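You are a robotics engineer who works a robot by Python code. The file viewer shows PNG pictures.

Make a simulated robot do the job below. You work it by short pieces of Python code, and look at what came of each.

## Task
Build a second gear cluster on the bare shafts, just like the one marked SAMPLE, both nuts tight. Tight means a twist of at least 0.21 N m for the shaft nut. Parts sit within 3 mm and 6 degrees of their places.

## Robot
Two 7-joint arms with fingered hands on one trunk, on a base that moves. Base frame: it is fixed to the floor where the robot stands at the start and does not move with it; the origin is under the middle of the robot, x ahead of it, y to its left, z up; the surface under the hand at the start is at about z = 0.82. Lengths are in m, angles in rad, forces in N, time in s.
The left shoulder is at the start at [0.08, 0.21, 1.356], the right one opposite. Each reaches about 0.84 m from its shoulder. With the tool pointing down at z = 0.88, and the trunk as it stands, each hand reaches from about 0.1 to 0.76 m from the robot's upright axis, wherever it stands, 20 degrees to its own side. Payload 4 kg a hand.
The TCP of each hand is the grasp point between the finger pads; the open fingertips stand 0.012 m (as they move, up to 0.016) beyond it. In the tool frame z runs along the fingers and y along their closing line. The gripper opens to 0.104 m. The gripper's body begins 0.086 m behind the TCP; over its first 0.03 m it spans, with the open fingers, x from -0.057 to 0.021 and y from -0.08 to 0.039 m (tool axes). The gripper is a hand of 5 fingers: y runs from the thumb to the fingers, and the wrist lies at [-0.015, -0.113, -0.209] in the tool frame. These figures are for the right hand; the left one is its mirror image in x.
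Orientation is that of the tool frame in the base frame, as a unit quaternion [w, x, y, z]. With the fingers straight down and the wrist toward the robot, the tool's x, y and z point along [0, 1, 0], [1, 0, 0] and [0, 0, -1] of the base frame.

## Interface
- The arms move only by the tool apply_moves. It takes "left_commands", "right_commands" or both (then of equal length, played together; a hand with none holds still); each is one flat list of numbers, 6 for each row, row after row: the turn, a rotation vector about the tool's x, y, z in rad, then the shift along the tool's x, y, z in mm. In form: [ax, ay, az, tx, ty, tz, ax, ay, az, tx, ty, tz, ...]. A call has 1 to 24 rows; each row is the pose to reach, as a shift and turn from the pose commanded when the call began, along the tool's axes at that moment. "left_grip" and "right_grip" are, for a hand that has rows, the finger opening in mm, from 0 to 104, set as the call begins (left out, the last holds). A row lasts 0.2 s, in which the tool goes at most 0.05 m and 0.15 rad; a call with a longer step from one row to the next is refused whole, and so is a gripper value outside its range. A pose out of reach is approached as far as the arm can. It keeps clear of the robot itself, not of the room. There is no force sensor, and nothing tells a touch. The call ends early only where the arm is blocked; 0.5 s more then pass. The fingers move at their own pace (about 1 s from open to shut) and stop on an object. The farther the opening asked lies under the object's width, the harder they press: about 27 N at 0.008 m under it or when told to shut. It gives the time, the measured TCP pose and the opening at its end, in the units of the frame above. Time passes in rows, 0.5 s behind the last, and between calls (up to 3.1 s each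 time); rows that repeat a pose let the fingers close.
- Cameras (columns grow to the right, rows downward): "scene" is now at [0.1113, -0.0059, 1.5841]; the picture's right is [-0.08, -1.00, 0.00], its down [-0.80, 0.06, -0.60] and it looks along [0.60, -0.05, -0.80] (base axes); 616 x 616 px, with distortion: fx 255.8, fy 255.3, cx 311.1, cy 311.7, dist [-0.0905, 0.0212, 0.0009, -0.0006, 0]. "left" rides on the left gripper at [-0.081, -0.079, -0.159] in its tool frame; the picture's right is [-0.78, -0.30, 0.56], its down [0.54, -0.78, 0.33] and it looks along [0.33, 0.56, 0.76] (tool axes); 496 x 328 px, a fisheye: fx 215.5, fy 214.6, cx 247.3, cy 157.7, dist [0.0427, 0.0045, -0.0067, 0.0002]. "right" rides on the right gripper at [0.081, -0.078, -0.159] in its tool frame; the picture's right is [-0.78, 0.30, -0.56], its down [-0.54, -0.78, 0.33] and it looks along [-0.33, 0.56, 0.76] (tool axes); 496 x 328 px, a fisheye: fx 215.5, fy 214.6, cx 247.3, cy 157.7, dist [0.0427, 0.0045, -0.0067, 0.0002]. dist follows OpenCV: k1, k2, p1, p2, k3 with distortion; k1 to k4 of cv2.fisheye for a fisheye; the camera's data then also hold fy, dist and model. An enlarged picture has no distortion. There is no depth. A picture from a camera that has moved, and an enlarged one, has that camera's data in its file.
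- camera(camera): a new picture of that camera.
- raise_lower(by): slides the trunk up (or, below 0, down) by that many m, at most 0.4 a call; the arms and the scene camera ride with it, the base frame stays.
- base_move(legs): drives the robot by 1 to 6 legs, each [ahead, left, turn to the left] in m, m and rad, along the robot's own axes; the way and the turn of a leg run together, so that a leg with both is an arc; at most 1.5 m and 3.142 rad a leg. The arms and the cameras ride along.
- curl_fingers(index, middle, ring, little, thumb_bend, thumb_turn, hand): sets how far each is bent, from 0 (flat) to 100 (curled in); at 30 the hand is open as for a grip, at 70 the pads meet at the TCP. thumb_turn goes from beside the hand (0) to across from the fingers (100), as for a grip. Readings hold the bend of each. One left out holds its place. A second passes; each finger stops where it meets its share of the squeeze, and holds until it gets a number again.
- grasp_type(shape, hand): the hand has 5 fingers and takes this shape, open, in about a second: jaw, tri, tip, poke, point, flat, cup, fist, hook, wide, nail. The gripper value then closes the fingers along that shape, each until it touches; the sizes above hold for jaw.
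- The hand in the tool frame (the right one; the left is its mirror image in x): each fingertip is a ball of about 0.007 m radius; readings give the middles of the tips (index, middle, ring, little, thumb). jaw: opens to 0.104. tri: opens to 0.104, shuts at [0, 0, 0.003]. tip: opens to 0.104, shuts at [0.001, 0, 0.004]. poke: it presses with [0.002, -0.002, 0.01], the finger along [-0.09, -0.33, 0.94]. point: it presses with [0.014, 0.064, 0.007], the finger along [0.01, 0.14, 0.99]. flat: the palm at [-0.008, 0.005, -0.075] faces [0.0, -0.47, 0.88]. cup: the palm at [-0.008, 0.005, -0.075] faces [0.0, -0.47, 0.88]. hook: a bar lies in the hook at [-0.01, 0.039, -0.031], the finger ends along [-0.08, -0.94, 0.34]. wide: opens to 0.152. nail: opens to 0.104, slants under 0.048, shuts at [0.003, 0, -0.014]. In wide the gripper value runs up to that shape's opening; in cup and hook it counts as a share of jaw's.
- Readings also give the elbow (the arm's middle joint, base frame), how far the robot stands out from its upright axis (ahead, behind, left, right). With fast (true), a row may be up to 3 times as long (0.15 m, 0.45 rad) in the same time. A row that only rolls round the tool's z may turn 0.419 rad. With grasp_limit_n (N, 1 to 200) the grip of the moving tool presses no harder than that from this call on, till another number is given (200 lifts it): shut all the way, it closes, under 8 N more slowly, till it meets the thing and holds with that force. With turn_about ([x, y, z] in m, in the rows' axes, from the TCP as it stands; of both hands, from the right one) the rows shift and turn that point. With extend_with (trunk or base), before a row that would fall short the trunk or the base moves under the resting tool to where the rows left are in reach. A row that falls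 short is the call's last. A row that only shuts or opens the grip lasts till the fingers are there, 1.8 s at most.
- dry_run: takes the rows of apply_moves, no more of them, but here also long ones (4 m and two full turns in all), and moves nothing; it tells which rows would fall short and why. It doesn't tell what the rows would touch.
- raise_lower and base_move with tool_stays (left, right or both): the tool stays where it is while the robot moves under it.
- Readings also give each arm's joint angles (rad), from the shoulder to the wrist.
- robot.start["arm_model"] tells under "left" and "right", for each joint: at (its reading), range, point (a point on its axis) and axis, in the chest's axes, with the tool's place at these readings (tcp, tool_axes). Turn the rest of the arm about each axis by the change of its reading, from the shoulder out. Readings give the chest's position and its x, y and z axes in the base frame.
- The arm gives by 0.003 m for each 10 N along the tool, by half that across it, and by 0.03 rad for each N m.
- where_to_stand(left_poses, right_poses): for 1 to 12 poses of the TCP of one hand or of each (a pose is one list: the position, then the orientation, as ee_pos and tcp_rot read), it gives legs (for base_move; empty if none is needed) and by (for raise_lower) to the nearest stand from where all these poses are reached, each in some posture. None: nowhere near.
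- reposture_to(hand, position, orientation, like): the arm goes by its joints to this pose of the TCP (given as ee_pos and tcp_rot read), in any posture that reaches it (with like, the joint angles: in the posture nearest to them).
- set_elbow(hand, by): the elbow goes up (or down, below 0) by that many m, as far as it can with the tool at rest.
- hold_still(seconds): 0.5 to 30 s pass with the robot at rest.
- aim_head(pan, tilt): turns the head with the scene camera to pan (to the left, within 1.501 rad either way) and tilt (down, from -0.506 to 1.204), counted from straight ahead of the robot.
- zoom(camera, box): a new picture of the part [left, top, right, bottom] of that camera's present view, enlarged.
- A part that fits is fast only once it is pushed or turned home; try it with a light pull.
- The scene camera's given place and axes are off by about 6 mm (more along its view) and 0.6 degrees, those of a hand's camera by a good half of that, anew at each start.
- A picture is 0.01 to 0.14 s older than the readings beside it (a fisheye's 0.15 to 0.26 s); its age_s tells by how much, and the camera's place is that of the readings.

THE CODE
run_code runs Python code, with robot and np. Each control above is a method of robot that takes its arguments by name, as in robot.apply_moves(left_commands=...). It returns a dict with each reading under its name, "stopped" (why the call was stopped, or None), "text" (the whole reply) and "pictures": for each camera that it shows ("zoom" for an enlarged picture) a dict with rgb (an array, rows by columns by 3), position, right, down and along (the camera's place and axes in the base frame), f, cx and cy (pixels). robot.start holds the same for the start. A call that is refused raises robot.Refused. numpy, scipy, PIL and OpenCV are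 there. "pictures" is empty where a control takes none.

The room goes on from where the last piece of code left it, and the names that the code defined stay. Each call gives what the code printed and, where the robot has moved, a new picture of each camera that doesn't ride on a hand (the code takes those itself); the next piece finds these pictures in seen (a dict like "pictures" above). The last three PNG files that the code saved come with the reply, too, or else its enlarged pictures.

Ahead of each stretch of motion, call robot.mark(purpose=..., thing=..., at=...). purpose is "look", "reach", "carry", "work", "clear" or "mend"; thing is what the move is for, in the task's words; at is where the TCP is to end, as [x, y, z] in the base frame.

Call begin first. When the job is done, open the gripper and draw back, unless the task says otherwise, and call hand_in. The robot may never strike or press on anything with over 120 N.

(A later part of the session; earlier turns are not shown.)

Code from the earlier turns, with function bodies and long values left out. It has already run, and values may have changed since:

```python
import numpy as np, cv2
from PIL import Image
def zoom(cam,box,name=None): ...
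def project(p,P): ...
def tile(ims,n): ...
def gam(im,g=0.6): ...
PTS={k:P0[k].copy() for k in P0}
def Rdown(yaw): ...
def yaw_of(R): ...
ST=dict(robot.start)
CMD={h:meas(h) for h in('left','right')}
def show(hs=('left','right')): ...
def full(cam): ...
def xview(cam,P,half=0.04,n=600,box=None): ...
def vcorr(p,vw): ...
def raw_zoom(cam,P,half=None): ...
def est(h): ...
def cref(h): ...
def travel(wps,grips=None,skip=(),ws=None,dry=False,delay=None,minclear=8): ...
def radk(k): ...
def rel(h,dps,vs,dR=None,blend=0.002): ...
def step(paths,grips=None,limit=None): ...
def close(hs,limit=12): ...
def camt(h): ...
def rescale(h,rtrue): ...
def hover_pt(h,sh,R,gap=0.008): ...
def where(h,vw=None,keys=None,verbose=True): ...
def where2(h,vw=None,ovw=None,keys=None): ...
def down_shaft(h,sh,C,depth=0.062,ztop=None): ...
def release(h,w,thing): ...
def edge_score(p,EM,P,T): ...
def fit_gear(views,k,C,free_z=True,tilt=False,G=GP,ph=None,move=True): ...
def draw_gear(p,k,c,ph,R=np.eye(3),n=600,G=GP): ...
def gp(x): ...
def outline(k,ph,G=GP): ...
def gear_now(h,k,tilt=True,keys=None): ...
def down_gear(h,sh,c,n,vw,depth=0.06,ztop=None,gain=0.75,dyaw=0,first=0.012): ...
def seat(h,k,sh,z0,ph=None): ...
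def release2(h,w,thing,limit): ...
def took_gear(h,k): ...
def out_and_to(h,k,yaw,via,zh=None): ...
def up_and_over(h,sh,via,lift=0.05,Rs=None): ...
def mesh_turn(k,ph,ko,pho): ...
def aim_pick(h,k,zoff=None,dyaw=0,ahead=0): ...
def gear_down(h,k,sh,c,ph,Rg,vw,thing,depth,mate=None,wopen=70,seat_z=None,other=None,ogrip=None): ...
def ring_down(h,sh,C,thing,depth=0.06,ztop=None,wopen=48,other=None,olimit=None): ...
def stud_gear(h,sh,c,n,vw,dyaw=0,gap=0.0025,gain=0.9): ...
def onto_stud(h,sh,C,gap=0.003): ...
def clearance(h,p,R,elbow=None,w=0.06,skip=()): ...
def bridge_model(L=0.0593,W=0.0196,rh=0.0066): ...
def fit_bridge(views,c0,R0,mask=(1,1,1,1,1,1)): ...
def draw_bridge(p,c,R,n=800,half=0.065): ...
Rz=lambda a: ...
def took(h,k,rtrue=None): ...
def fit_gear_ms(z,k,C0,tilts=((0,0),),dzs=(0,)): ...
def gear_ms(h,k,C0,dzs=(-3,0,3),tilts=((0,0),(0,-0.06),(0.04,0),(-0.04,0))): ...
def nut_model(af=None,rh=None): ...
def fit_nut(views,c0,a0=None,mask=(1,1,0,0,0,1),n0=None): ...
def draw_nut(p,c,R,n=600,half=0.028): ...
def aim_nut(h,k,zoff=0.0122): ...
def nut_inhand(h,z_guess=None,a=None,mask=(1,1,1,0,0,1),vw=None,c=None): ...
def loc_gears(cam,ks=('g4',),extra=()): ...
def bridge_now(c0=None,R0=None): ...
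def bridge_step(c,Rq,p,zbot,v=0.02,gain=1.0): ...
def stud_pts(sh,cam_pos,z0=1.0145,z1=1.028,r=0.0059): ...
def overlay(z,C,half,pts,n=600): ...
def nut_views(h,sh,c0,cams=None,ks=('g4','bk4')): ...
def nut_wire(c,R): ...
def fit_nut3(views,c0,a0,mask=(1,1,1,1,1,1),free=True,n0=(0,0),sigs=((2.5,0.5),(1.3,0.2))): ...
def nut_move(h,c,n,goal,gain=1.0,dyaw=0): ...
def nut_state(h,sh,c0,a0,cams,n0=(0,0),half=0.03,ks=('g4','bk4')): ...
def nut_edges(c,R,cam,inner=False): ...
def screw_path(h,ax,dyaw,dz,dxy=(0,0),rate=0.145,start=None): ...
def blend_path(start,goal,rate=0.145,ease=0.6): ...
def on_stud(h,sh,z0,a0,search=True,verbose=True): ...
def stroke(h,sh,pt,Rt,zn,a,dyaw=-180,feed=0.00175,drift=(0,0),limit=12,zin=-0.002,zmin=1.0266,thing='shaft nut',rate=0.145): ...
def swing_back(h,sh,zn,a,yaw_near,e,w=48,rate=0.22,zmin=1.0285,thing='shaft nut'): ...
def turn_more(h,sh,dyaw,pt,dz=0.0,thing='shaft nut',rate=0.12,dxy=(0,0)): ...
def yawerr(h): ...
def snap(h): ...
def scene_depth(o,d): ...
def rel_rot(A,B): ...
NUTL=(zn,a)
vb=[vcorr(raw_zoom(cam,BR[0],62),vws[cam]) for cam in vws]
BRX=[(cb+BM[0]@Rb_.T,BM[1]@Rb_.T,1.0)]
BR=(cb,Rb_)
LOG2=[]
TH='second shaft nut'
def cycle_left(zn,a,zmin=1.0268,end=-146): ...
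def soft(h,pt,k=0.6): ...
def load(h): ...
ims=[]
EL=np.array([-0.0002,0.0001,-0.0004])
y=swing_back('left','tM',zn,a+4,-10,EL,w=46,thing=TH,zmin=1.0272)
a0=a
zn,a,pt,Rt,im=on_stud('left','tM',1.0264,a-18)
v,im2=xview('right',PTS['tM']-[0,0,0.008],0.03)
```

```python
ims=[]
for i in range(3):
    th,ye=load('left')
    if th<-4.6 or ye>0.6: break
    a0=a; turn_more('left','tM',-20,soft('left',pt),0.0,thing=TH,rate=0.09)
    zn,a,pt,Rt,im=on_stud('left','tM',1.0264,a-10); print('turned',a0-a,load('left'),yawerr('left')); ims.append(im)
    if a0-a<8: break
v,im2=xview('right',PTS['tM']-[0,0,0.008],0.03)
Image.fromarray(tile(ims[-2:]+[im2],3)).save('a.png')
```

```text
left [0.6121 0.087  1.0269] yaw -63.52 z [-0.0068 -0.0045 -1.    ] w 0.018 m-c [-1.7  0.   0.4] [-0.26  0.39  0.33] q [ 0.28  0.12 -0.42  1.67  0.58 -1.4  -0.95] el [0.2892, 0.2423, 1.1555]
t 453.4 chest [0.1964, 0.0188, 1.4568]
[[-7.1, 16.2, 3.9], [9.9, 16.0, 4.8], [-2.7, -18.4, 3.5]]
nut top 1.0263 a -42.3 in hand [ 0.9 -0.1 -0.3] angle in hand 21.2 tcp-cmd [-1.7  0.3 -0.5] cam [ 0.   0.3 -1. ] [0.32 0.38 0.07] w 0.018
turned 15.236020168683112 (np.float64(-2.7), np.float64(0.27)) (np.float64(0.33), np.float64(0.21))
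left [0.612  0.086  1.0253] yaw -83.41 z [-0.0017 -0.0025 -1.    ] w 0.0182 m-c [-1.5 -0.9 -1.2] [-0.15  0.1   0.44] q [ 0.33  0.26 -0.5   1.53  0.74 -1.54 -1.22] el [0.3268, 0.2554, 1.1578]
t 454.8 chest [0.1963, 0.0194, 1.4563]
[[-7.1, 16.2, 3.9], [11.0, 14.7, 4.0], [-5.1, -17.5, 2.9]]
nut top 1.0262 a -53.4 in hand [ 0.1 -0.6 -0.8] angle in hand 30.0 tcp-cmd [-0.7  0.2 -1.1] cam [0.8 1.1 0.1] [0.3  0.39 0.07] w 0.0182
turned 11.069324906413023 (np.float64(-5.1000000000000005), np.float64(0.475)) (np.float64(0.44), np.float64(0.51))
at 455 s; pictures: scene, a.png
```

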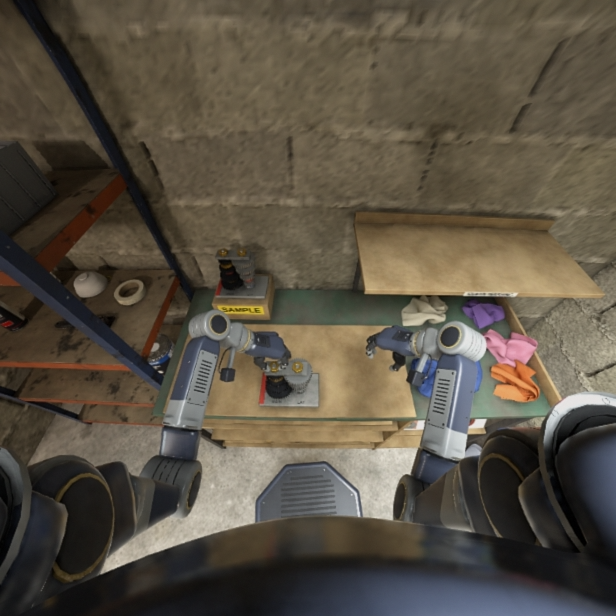

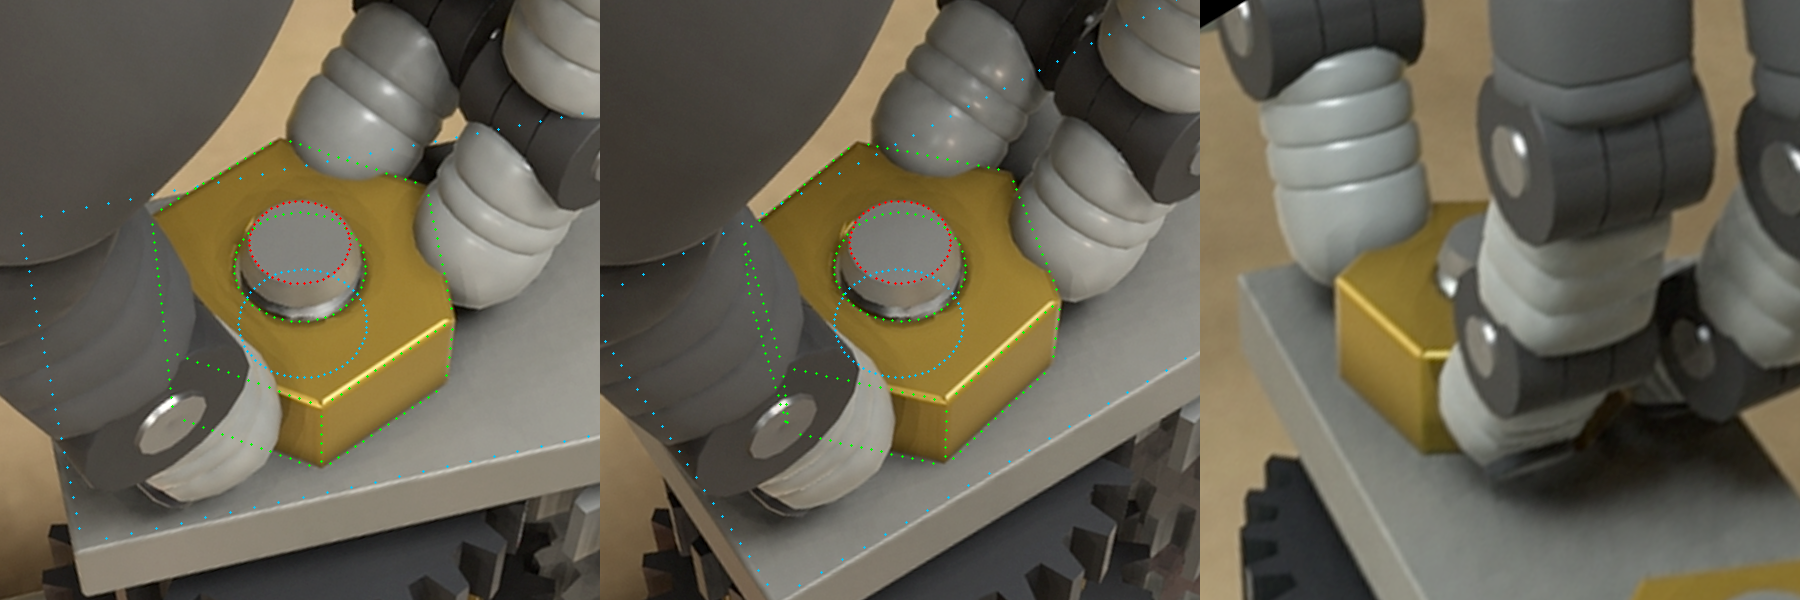

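```python
a0=a; turn_more('left','tM',-20,soft('left',pt),-0.0002,thing=TH,rate=0.08)
zn,a,pt,Rt,im=on_stud('left','tM',1.0263,a-8); print('turned',a0-a,load('left'),yawerr('left'))
SA=snap('left')
v,im2=xview('right',PTS['tM']-[0,0,0.008],0.03)
Image.fromarray(tile([im,im2],2)).save('a.png')
```

```text
left [0.6142 0.0869 1.0256] yaw -102.98 z [-0.0002 -0.0031 -1.    ] w 0.0181 m-c [ 1.   0.  -0.7] [-0.18  0.01  0.88] q [ 0.3   0.39 -0.53  1.38  0.85 -1.68 -1.48] el [0.364, 0.2671, 1.1722]
t 456.2 chest [0.1966, 0.0181, 1.4557]
[[-10.5, 15.7, 4.8], [10.2, 16.2, 4.9], [-9.3, -17.0, 1.7]]
nut top 1.0262 a -63.5 in hand [-0.6 -0.2 -0.6] angle in hand -20.5 tcp-cmd [ 0.2  0.5 -0.7] cam [-0.8  0.5  0. ] [0.3  0.4  0.08] w 0.0181
turned 10.072940494966105 (np.float64(-9.299999999999999), np.float64(0.885)) (np.float64(0.88), np.float64(0.89))
at 456 s; pictures: scene, a.png
```

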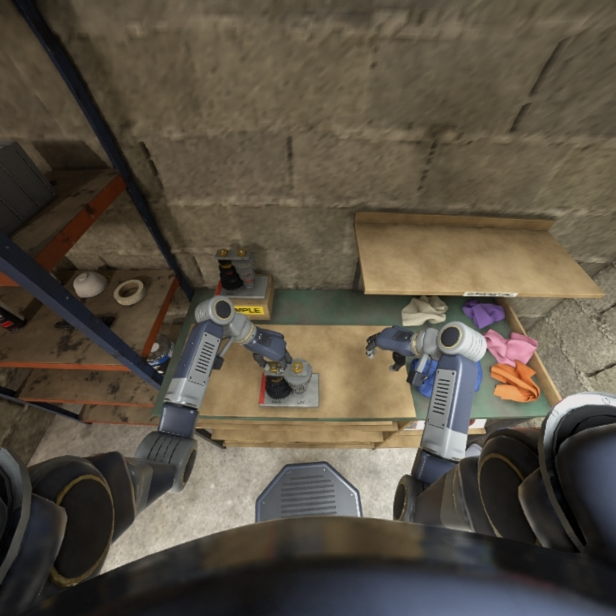

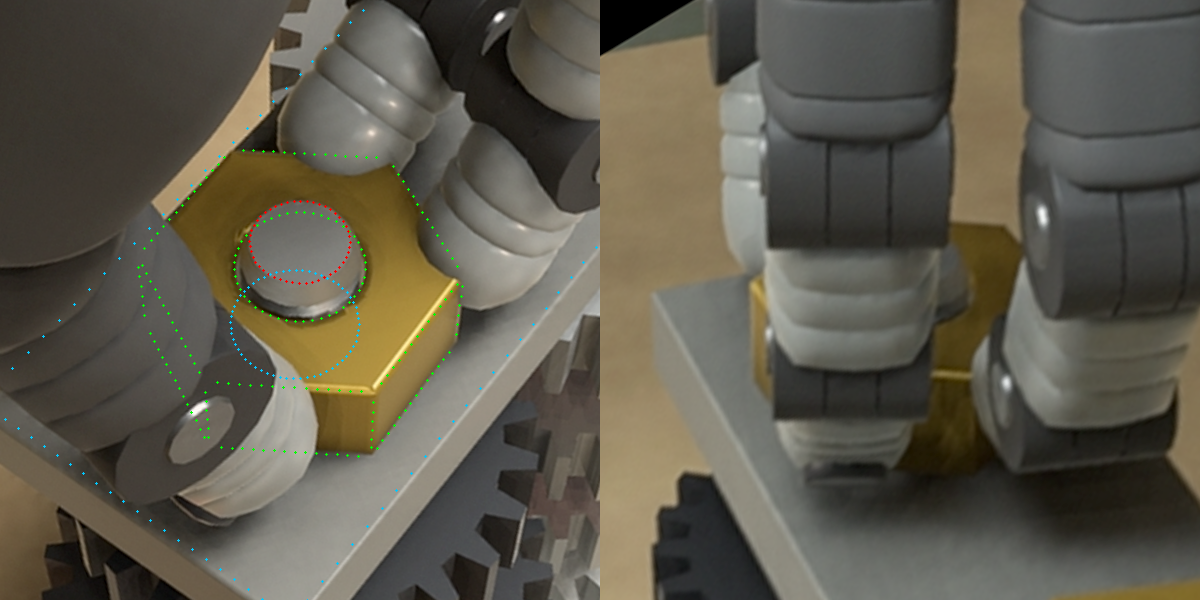

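```python
a0=a; release('left',48,TH); show(['left']); print('yaw err',yawerr('left'))
SB=snap('left'); x=rel_rot(SA,SB); print('twist N m %.2f'%(-x[2]/0.03))
zn,a,pt,Rt,im=on_stud('left','tM',1.0263,a); print('turned',a0-a)
v,im2=xview('right',PTS['tM']-[0,0,0.008],0.03)
Image.fromarray(tile([im,im2],2)).save('a.png')
```

```text
opened 0.0488
left [0.6141 0.0859 1.0269] yaw -103.92 z [-0.0036  0.0005 -1.    ] w 0.0488 m-c [ 0.9 -1.   0.6] [ 0.03  0.2  -0.06] q [ 0.3   0.4  -0.54  1.37  0.86 -1.69 -1.48] el [0.3713, 0.2664, 1.1729]
t 457.7 chest [0.1967, 0.0185, 1.4557]
yaw err (np.float64(-0.06), np.float64(-0.04))
turn deg [ 0.332  0.152 -1.131] +- 0.002 cam shift mm [2.15 0.17 1.42] inliers 105 of 188
twist N m 0.66
nut top 1.0266 a -62.5 in hand [-0.5 -0.2 -0.3] angle in hand -18.5 tcp-cmd [ 0.1  0.5 -0.1] cam [-0.8  1.5 -0.7] [0.42 0.41 0.1 ] w 0.0488
turned -1.023001900094613
at 458 s; pictures: scene, a.png
```

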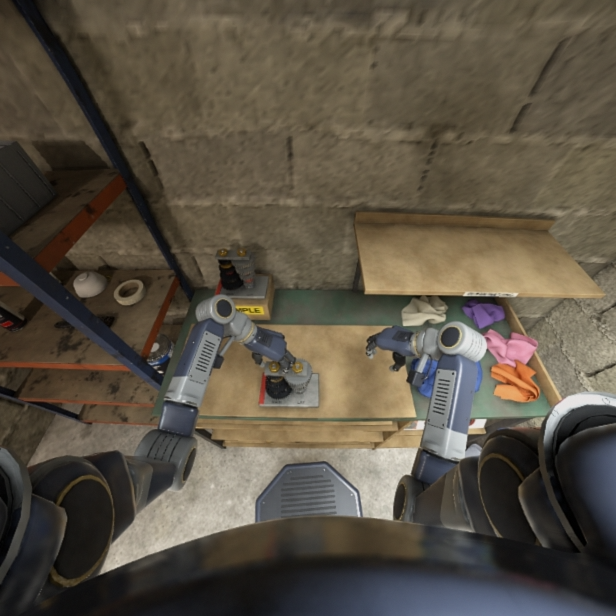

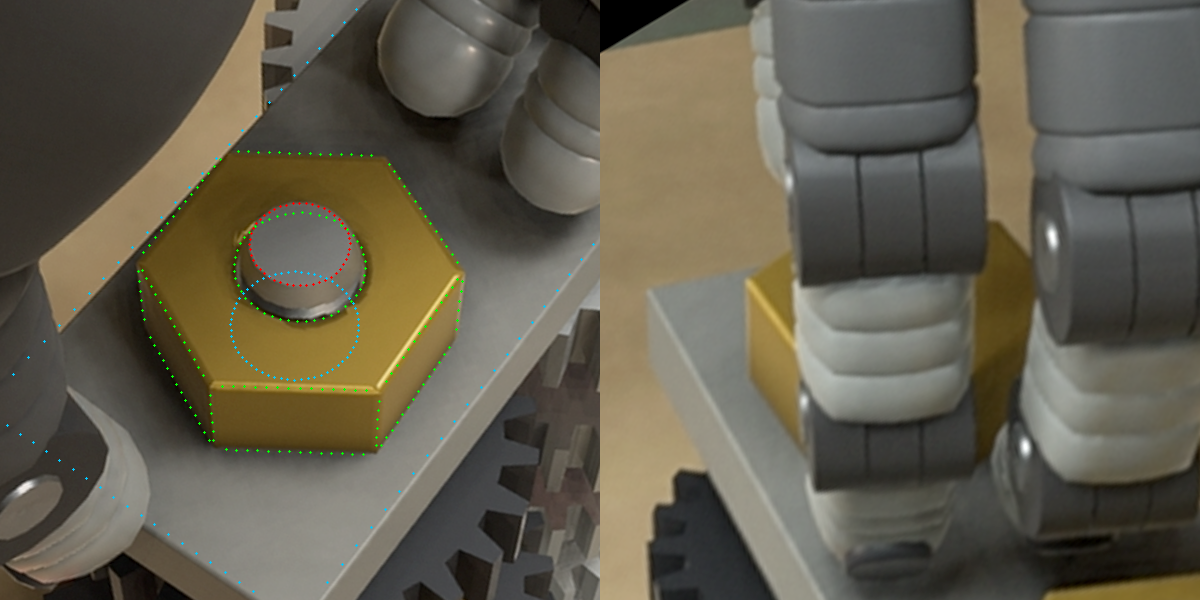

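```python
NUTM=(zn,a); p,R=CMD['left']
wl={'left':[(p+[0,0,0.04],R,0.1,0.015),(np.array([0.56,0.20,1.085]),Rdown(-65),0.2,0.04),(np.array([0.50,0.29,1.075]),Rdown(-30),0.2)]}
robot.mark(purpose='clear',thing='gear cluster',at=wl['left'][-1][0].tolist())
P=travel(wl,{'left':60},skip=('tM',))
C=np.array([0.61,0.055,0.94]); ims=[]
for cam,box in(('scene',50),('left',62),('right',70)):
    v,im=xview(cam,C,0.13,700,box); ims.append(im)
Image.fromarray(tile(ims[:2],2)).save('a.png')
Image.fromarray(ims[2]).save('b.png')
z=zoom('scene',[195,232,285,322]); Image.fromarray(z['rgb']).save('c.png')
```

```text
{'l:tL': 10} 15
left [0.4982 0.2907 1.0747] yaw -29.60 z [-0.0005  0.0038 -1.    ] w 0.0583 m-c [-1.8  0.7 -0.3] [0.22 0.03 0.4 ] q [ 0.84 -0.25 -0.04  2.14  0.61 -1.68 -1.18] el [0.2111, 0.1597, 1.1699]
t 461.2 chest [0.1959, 0.0184, 1.4559]
at 461 s; pictures: scene, a.png, b.png, c.png
```

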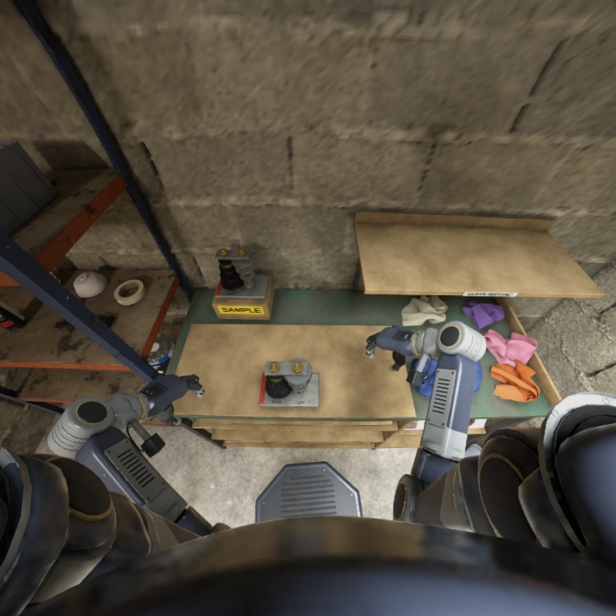

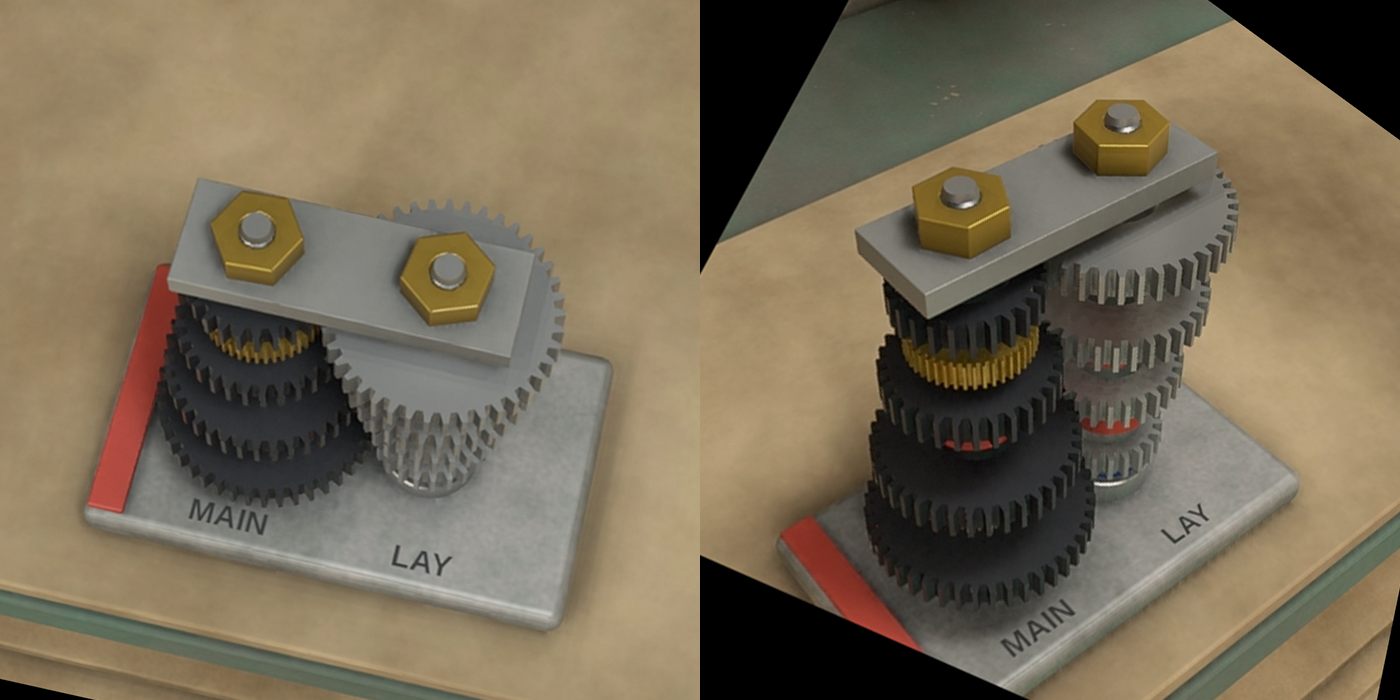

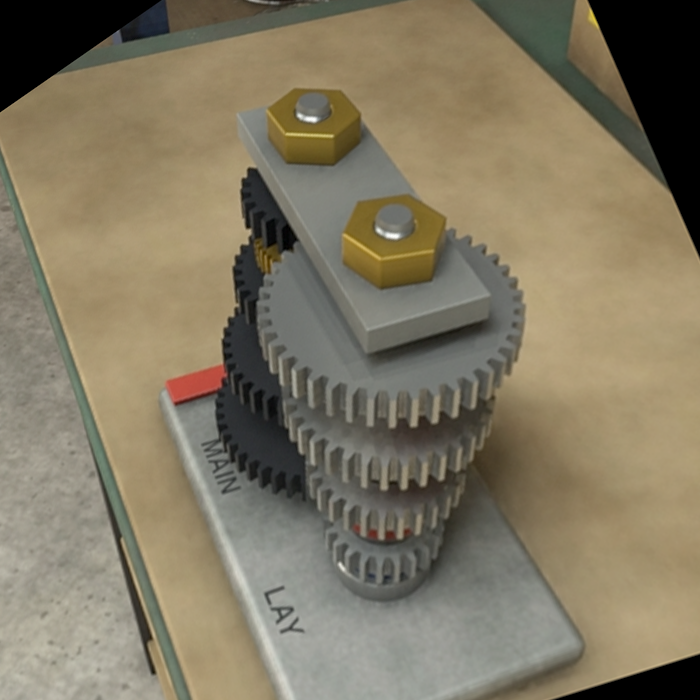

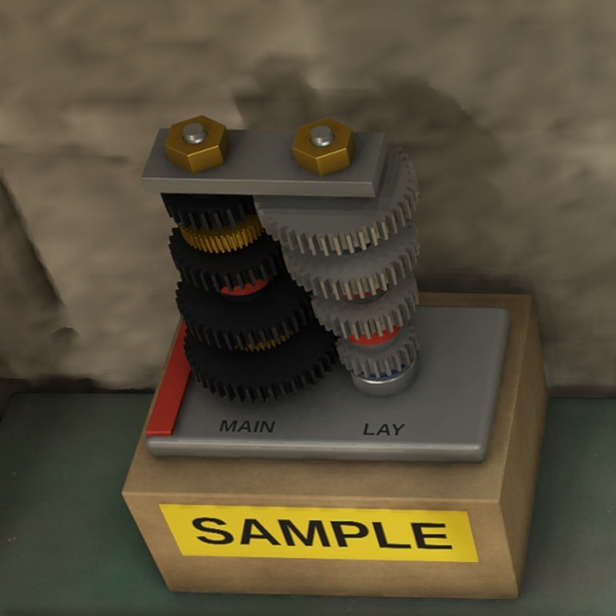

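```python
vws={cam:loc_gears(cam,('g4','bk4'),BRX) for cam in('scene','left','right')}; ims=[]
for sh,(z0,a0) in(('tL',NUTL),('tM',NUTM)):
    c0=np.r_[PTS[sh][:2],1.0264]; vs=[vcorr(raw_zoom(cam,c0,30),vws[cam]) for cam in vws]
    c,a,R,s,u=fit_nut3(vs,c0,a0,mask=(1,1,1,0,0,1),free=False); print(sh,c.round(4),((c-c0)*1000).round(1),'angle now %.1f was %.1f'%(a,a0),round(s,2))
    ims+= [overlay(v,c-[0,0,0.006],0.028,[(c+nut_edges(c,R,v['position'])[0]@R.T,(0,255,0))],n=450) for v in vs]
Image.fromarray(tile(ims,3)).save('a.png')
Image.fromarray(np.hstack([robot.start['pictures']['scene']['rgb'],full('scene')['rgb']])).save('b.png')
```

```text
loc scene [ 0.5  0.7 -1. ] score 0.59
loc left [-1.7 -0.7  1.6] score 0.68
loc right [0.8 2.3 0.8] score 0.67
tL [0.6073 0.0221 1.0265] [ 0.2 -0.2  0.1] angle now 15.7 was 13.9 1.23
tM [0.6135 0.0876 1.0262] [ 0.6 -0.1 -0.2] angle now -62.5 was -62.5 1.23
at 461 s; pictures: a.png, b.png
```

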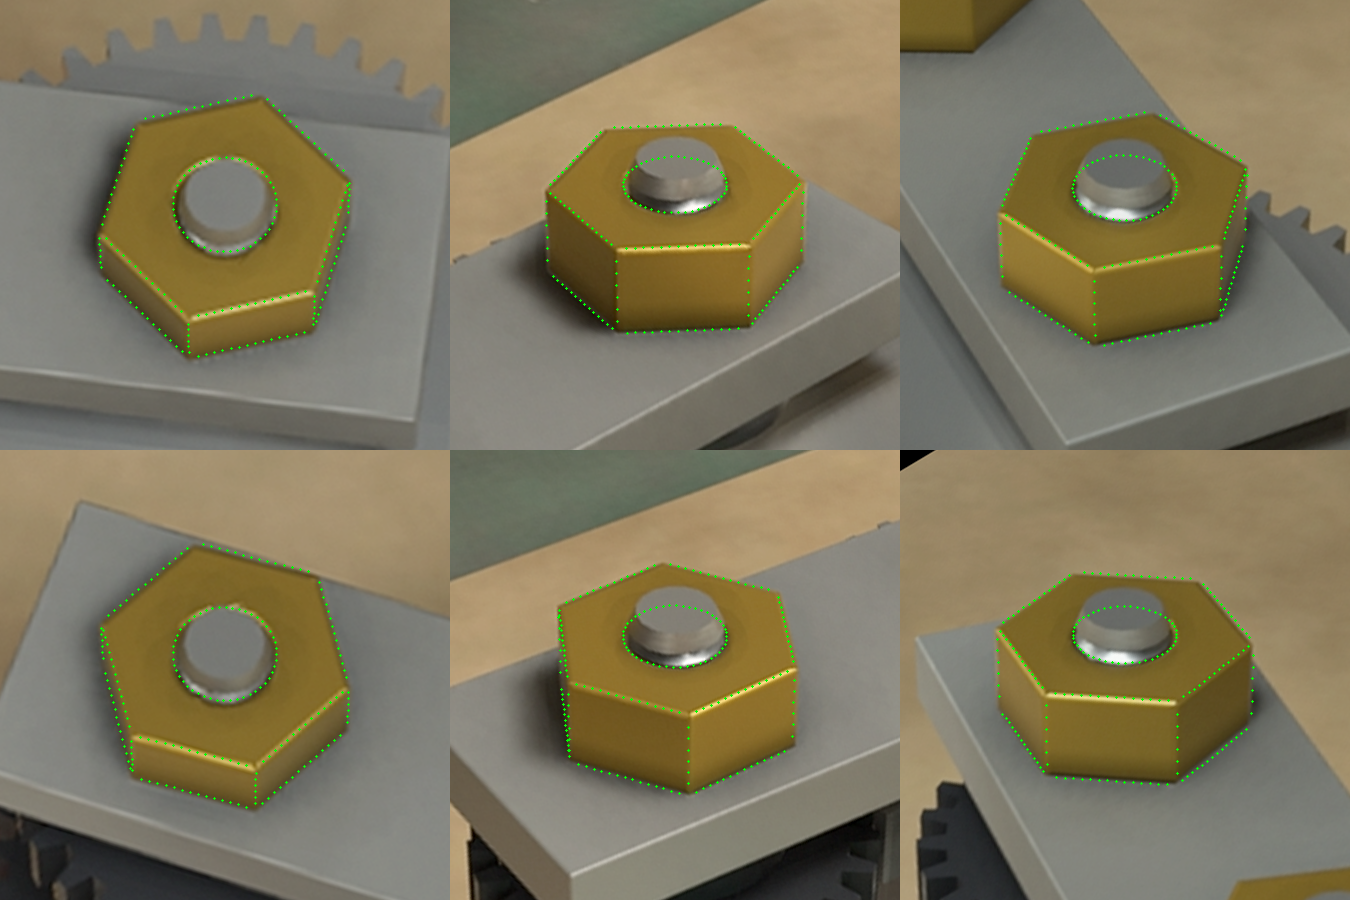

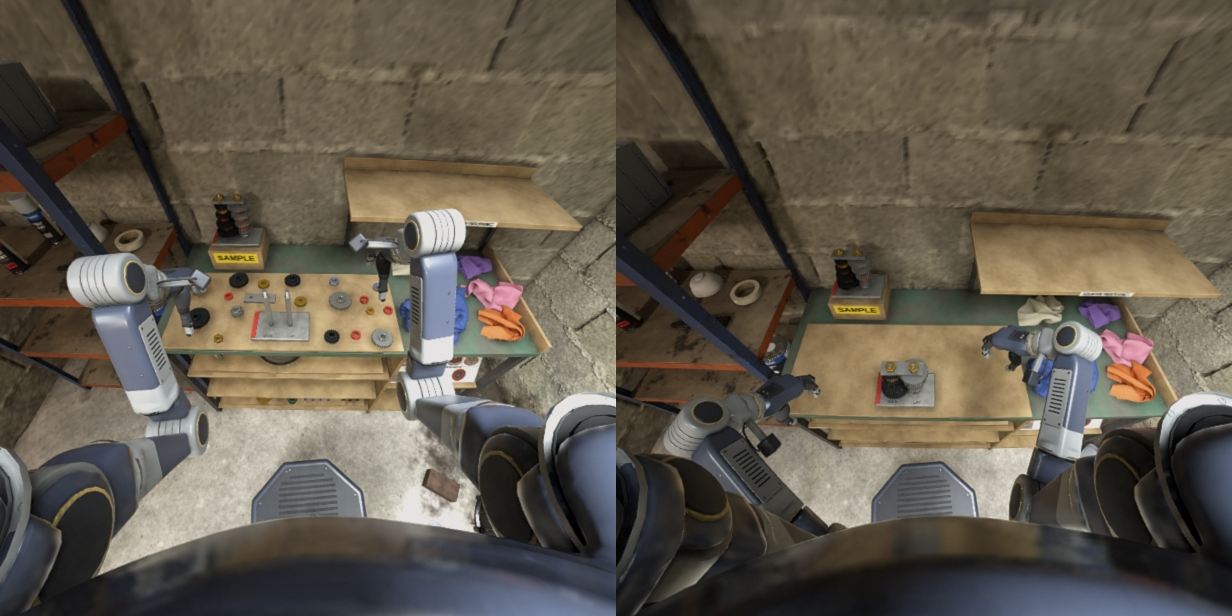

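```python
c0=np.r_[PTS['tL'][:2],1.0264]
for name,vs in(('t=358 left',[vb[0]]),('t=358 right',[vb[1]]),('now right',[vcorr(raw_zoom('right',BR[0],62),vws['right'])])):
    c,a,R,s,u=fit_nut3(vs,c0,14.5,mask=(1,1,0,0,0,1),free=False); print(name,round(a,1),round(s,2))
z=zoom('scene',[0,215,180,395]); s0=cv2.resize(robot.start['pictures']['scene']['rgb'][160:340,0:180],z['rgb'].shape[1::-1],interpolation=cv2.INTER_CUBIC)
Image.fromarray(np.hstack([gam(s0,0.7),gam(z['rgb'],0.7)])).save('a.png')
Image.fromarray(np.hstack([gam(full('left')['rgb'],0.8),gam(full('right')['rgb'],0.8)])).save('b.png')
```

```text
t=358 left 13.3 0.48
t=358 right 13.2 0.4
now right 14.9 0.4
at 461 s; pictures: a.png, b.png
```

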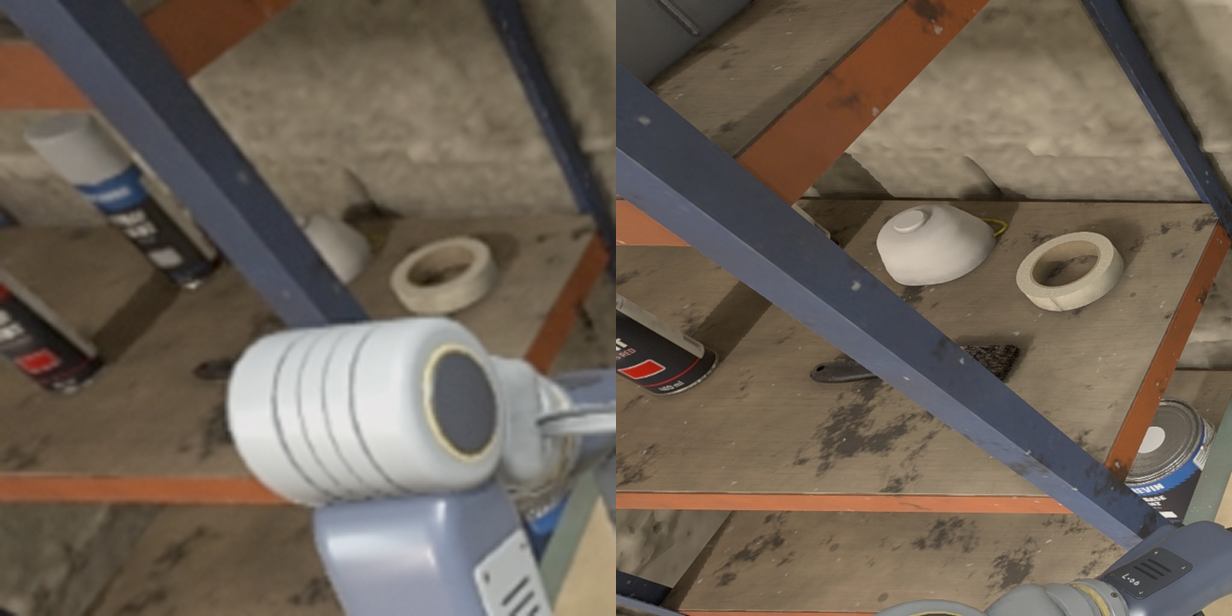

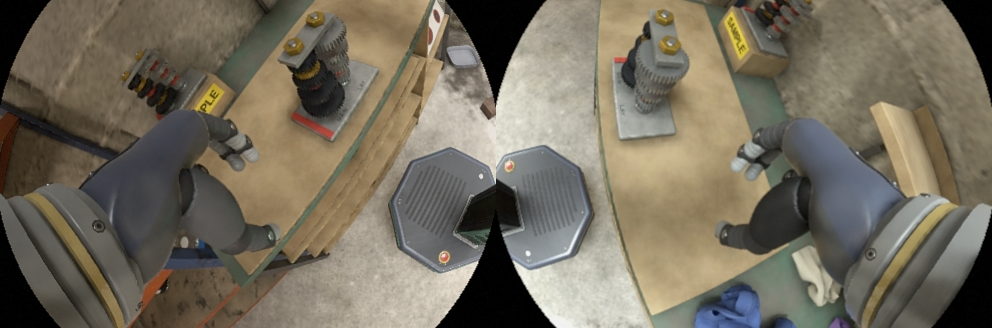

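```python
def topview(z,c,half=0.022,n=660):
    g=np.linspace(half,-half,n); X,Y=np.meshgrid(g,g,indexing='ij'); P=np.c_[X.ravel()+c[0],Y.ravel()+c[1],np.full(n*n,c[2])]
    uv=project(z,P).astype(np.float32).reshape(n,n,2); return cv2.remap(z['rgb'],uv[...,0],uv[...,1],cv2.INTER_CUBIC)
now=[vcorr(raw_zoom('right',BR[0],62),vws['right']) for i in range(3)]
def reg(A,B,mask):
    f=lambda im:cv2.GaussianBlur(cv2.cvtColor(im,cv2.COLOR_RGB2GRAY).astype(np.float32),(0,0),4)
    f2=lambda im:cv2.GaussianBlur((im[...,0].astype(np.float32)-im[...,2])/(im.astype(np.float32).sum(2)+30)*300,(0,0),4)
    out=[]
    for ff in(f,f2):
        cc,W=cv2.findTransformECC(ff(A),ff(B),np.eye(2,3,dtype=np.float32),cv2.MOTION_EUCLIDEAN,(3,200,1e-7),mask,1); out.append((round(cc,3),round(-np.degrees(np.arctan2(W[1,0],W[0,0])),2)))
    return out
A=topview(vb[1],c0); m=np.zeros((660,660),np.uint8); cv2.circle(m,(330,330),270,255,-1); cv2.circle(m,(330,330),160,0,-1)
for z in now: print(reg(A,topview(z,c0),m))
for name,z in(('old',vb[1]),('now',now[0]),('now',now[1])):
    o=fit_bridge([z],BR[0],BR[1],(1,1,0,0,0,1)); c,a,R,s,u=fit_nut3([z],c0,14.2,mask=(1,1,1,0,0,1),free=False); print(name,'bridge',o[0].round(4),round(np.degrees(np.arctan2(o[1][1,0],o[1][0,0])),2),'nut',c.round(4),round(a,2))
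Image.fromarray(np.hstack([gam(A,0.8),gam(topview(now[0],c0),0.8)])).save('a.png')
```

```text
[(0.906, np.float32(1.12)), (0.998, np.float32(1.13))]
[(0.906, np.float32(1.08)), (0.998, np.float32(1.13))]
[(0.905, np.float32(1.1)), (0.998, np.float32(1.14))]
old bridge [0.6106 0.0546 1.0142] -5.71 nut [0.6086 0.0242 1.0243] 13.04
now bridge [0.6101 0.0545 1.0142] -6.41 nut [0.6089 0.0246 1.0237] 15.03
now bridge [0.6101 0.0547 1.0142] -6.41 nut [0.6089 0.0246 1.0237] 14.98
at 461 s; pictures: a.png
```

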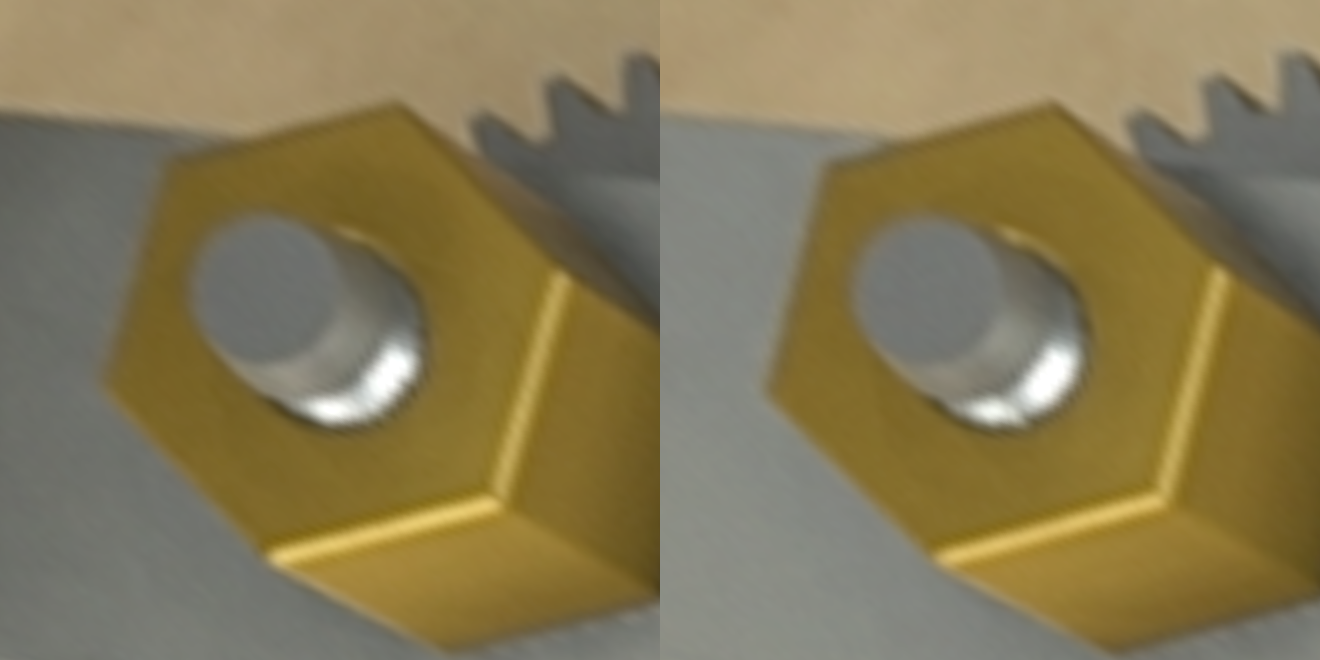

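Request:
hand_in()

```text
Handed in.
```

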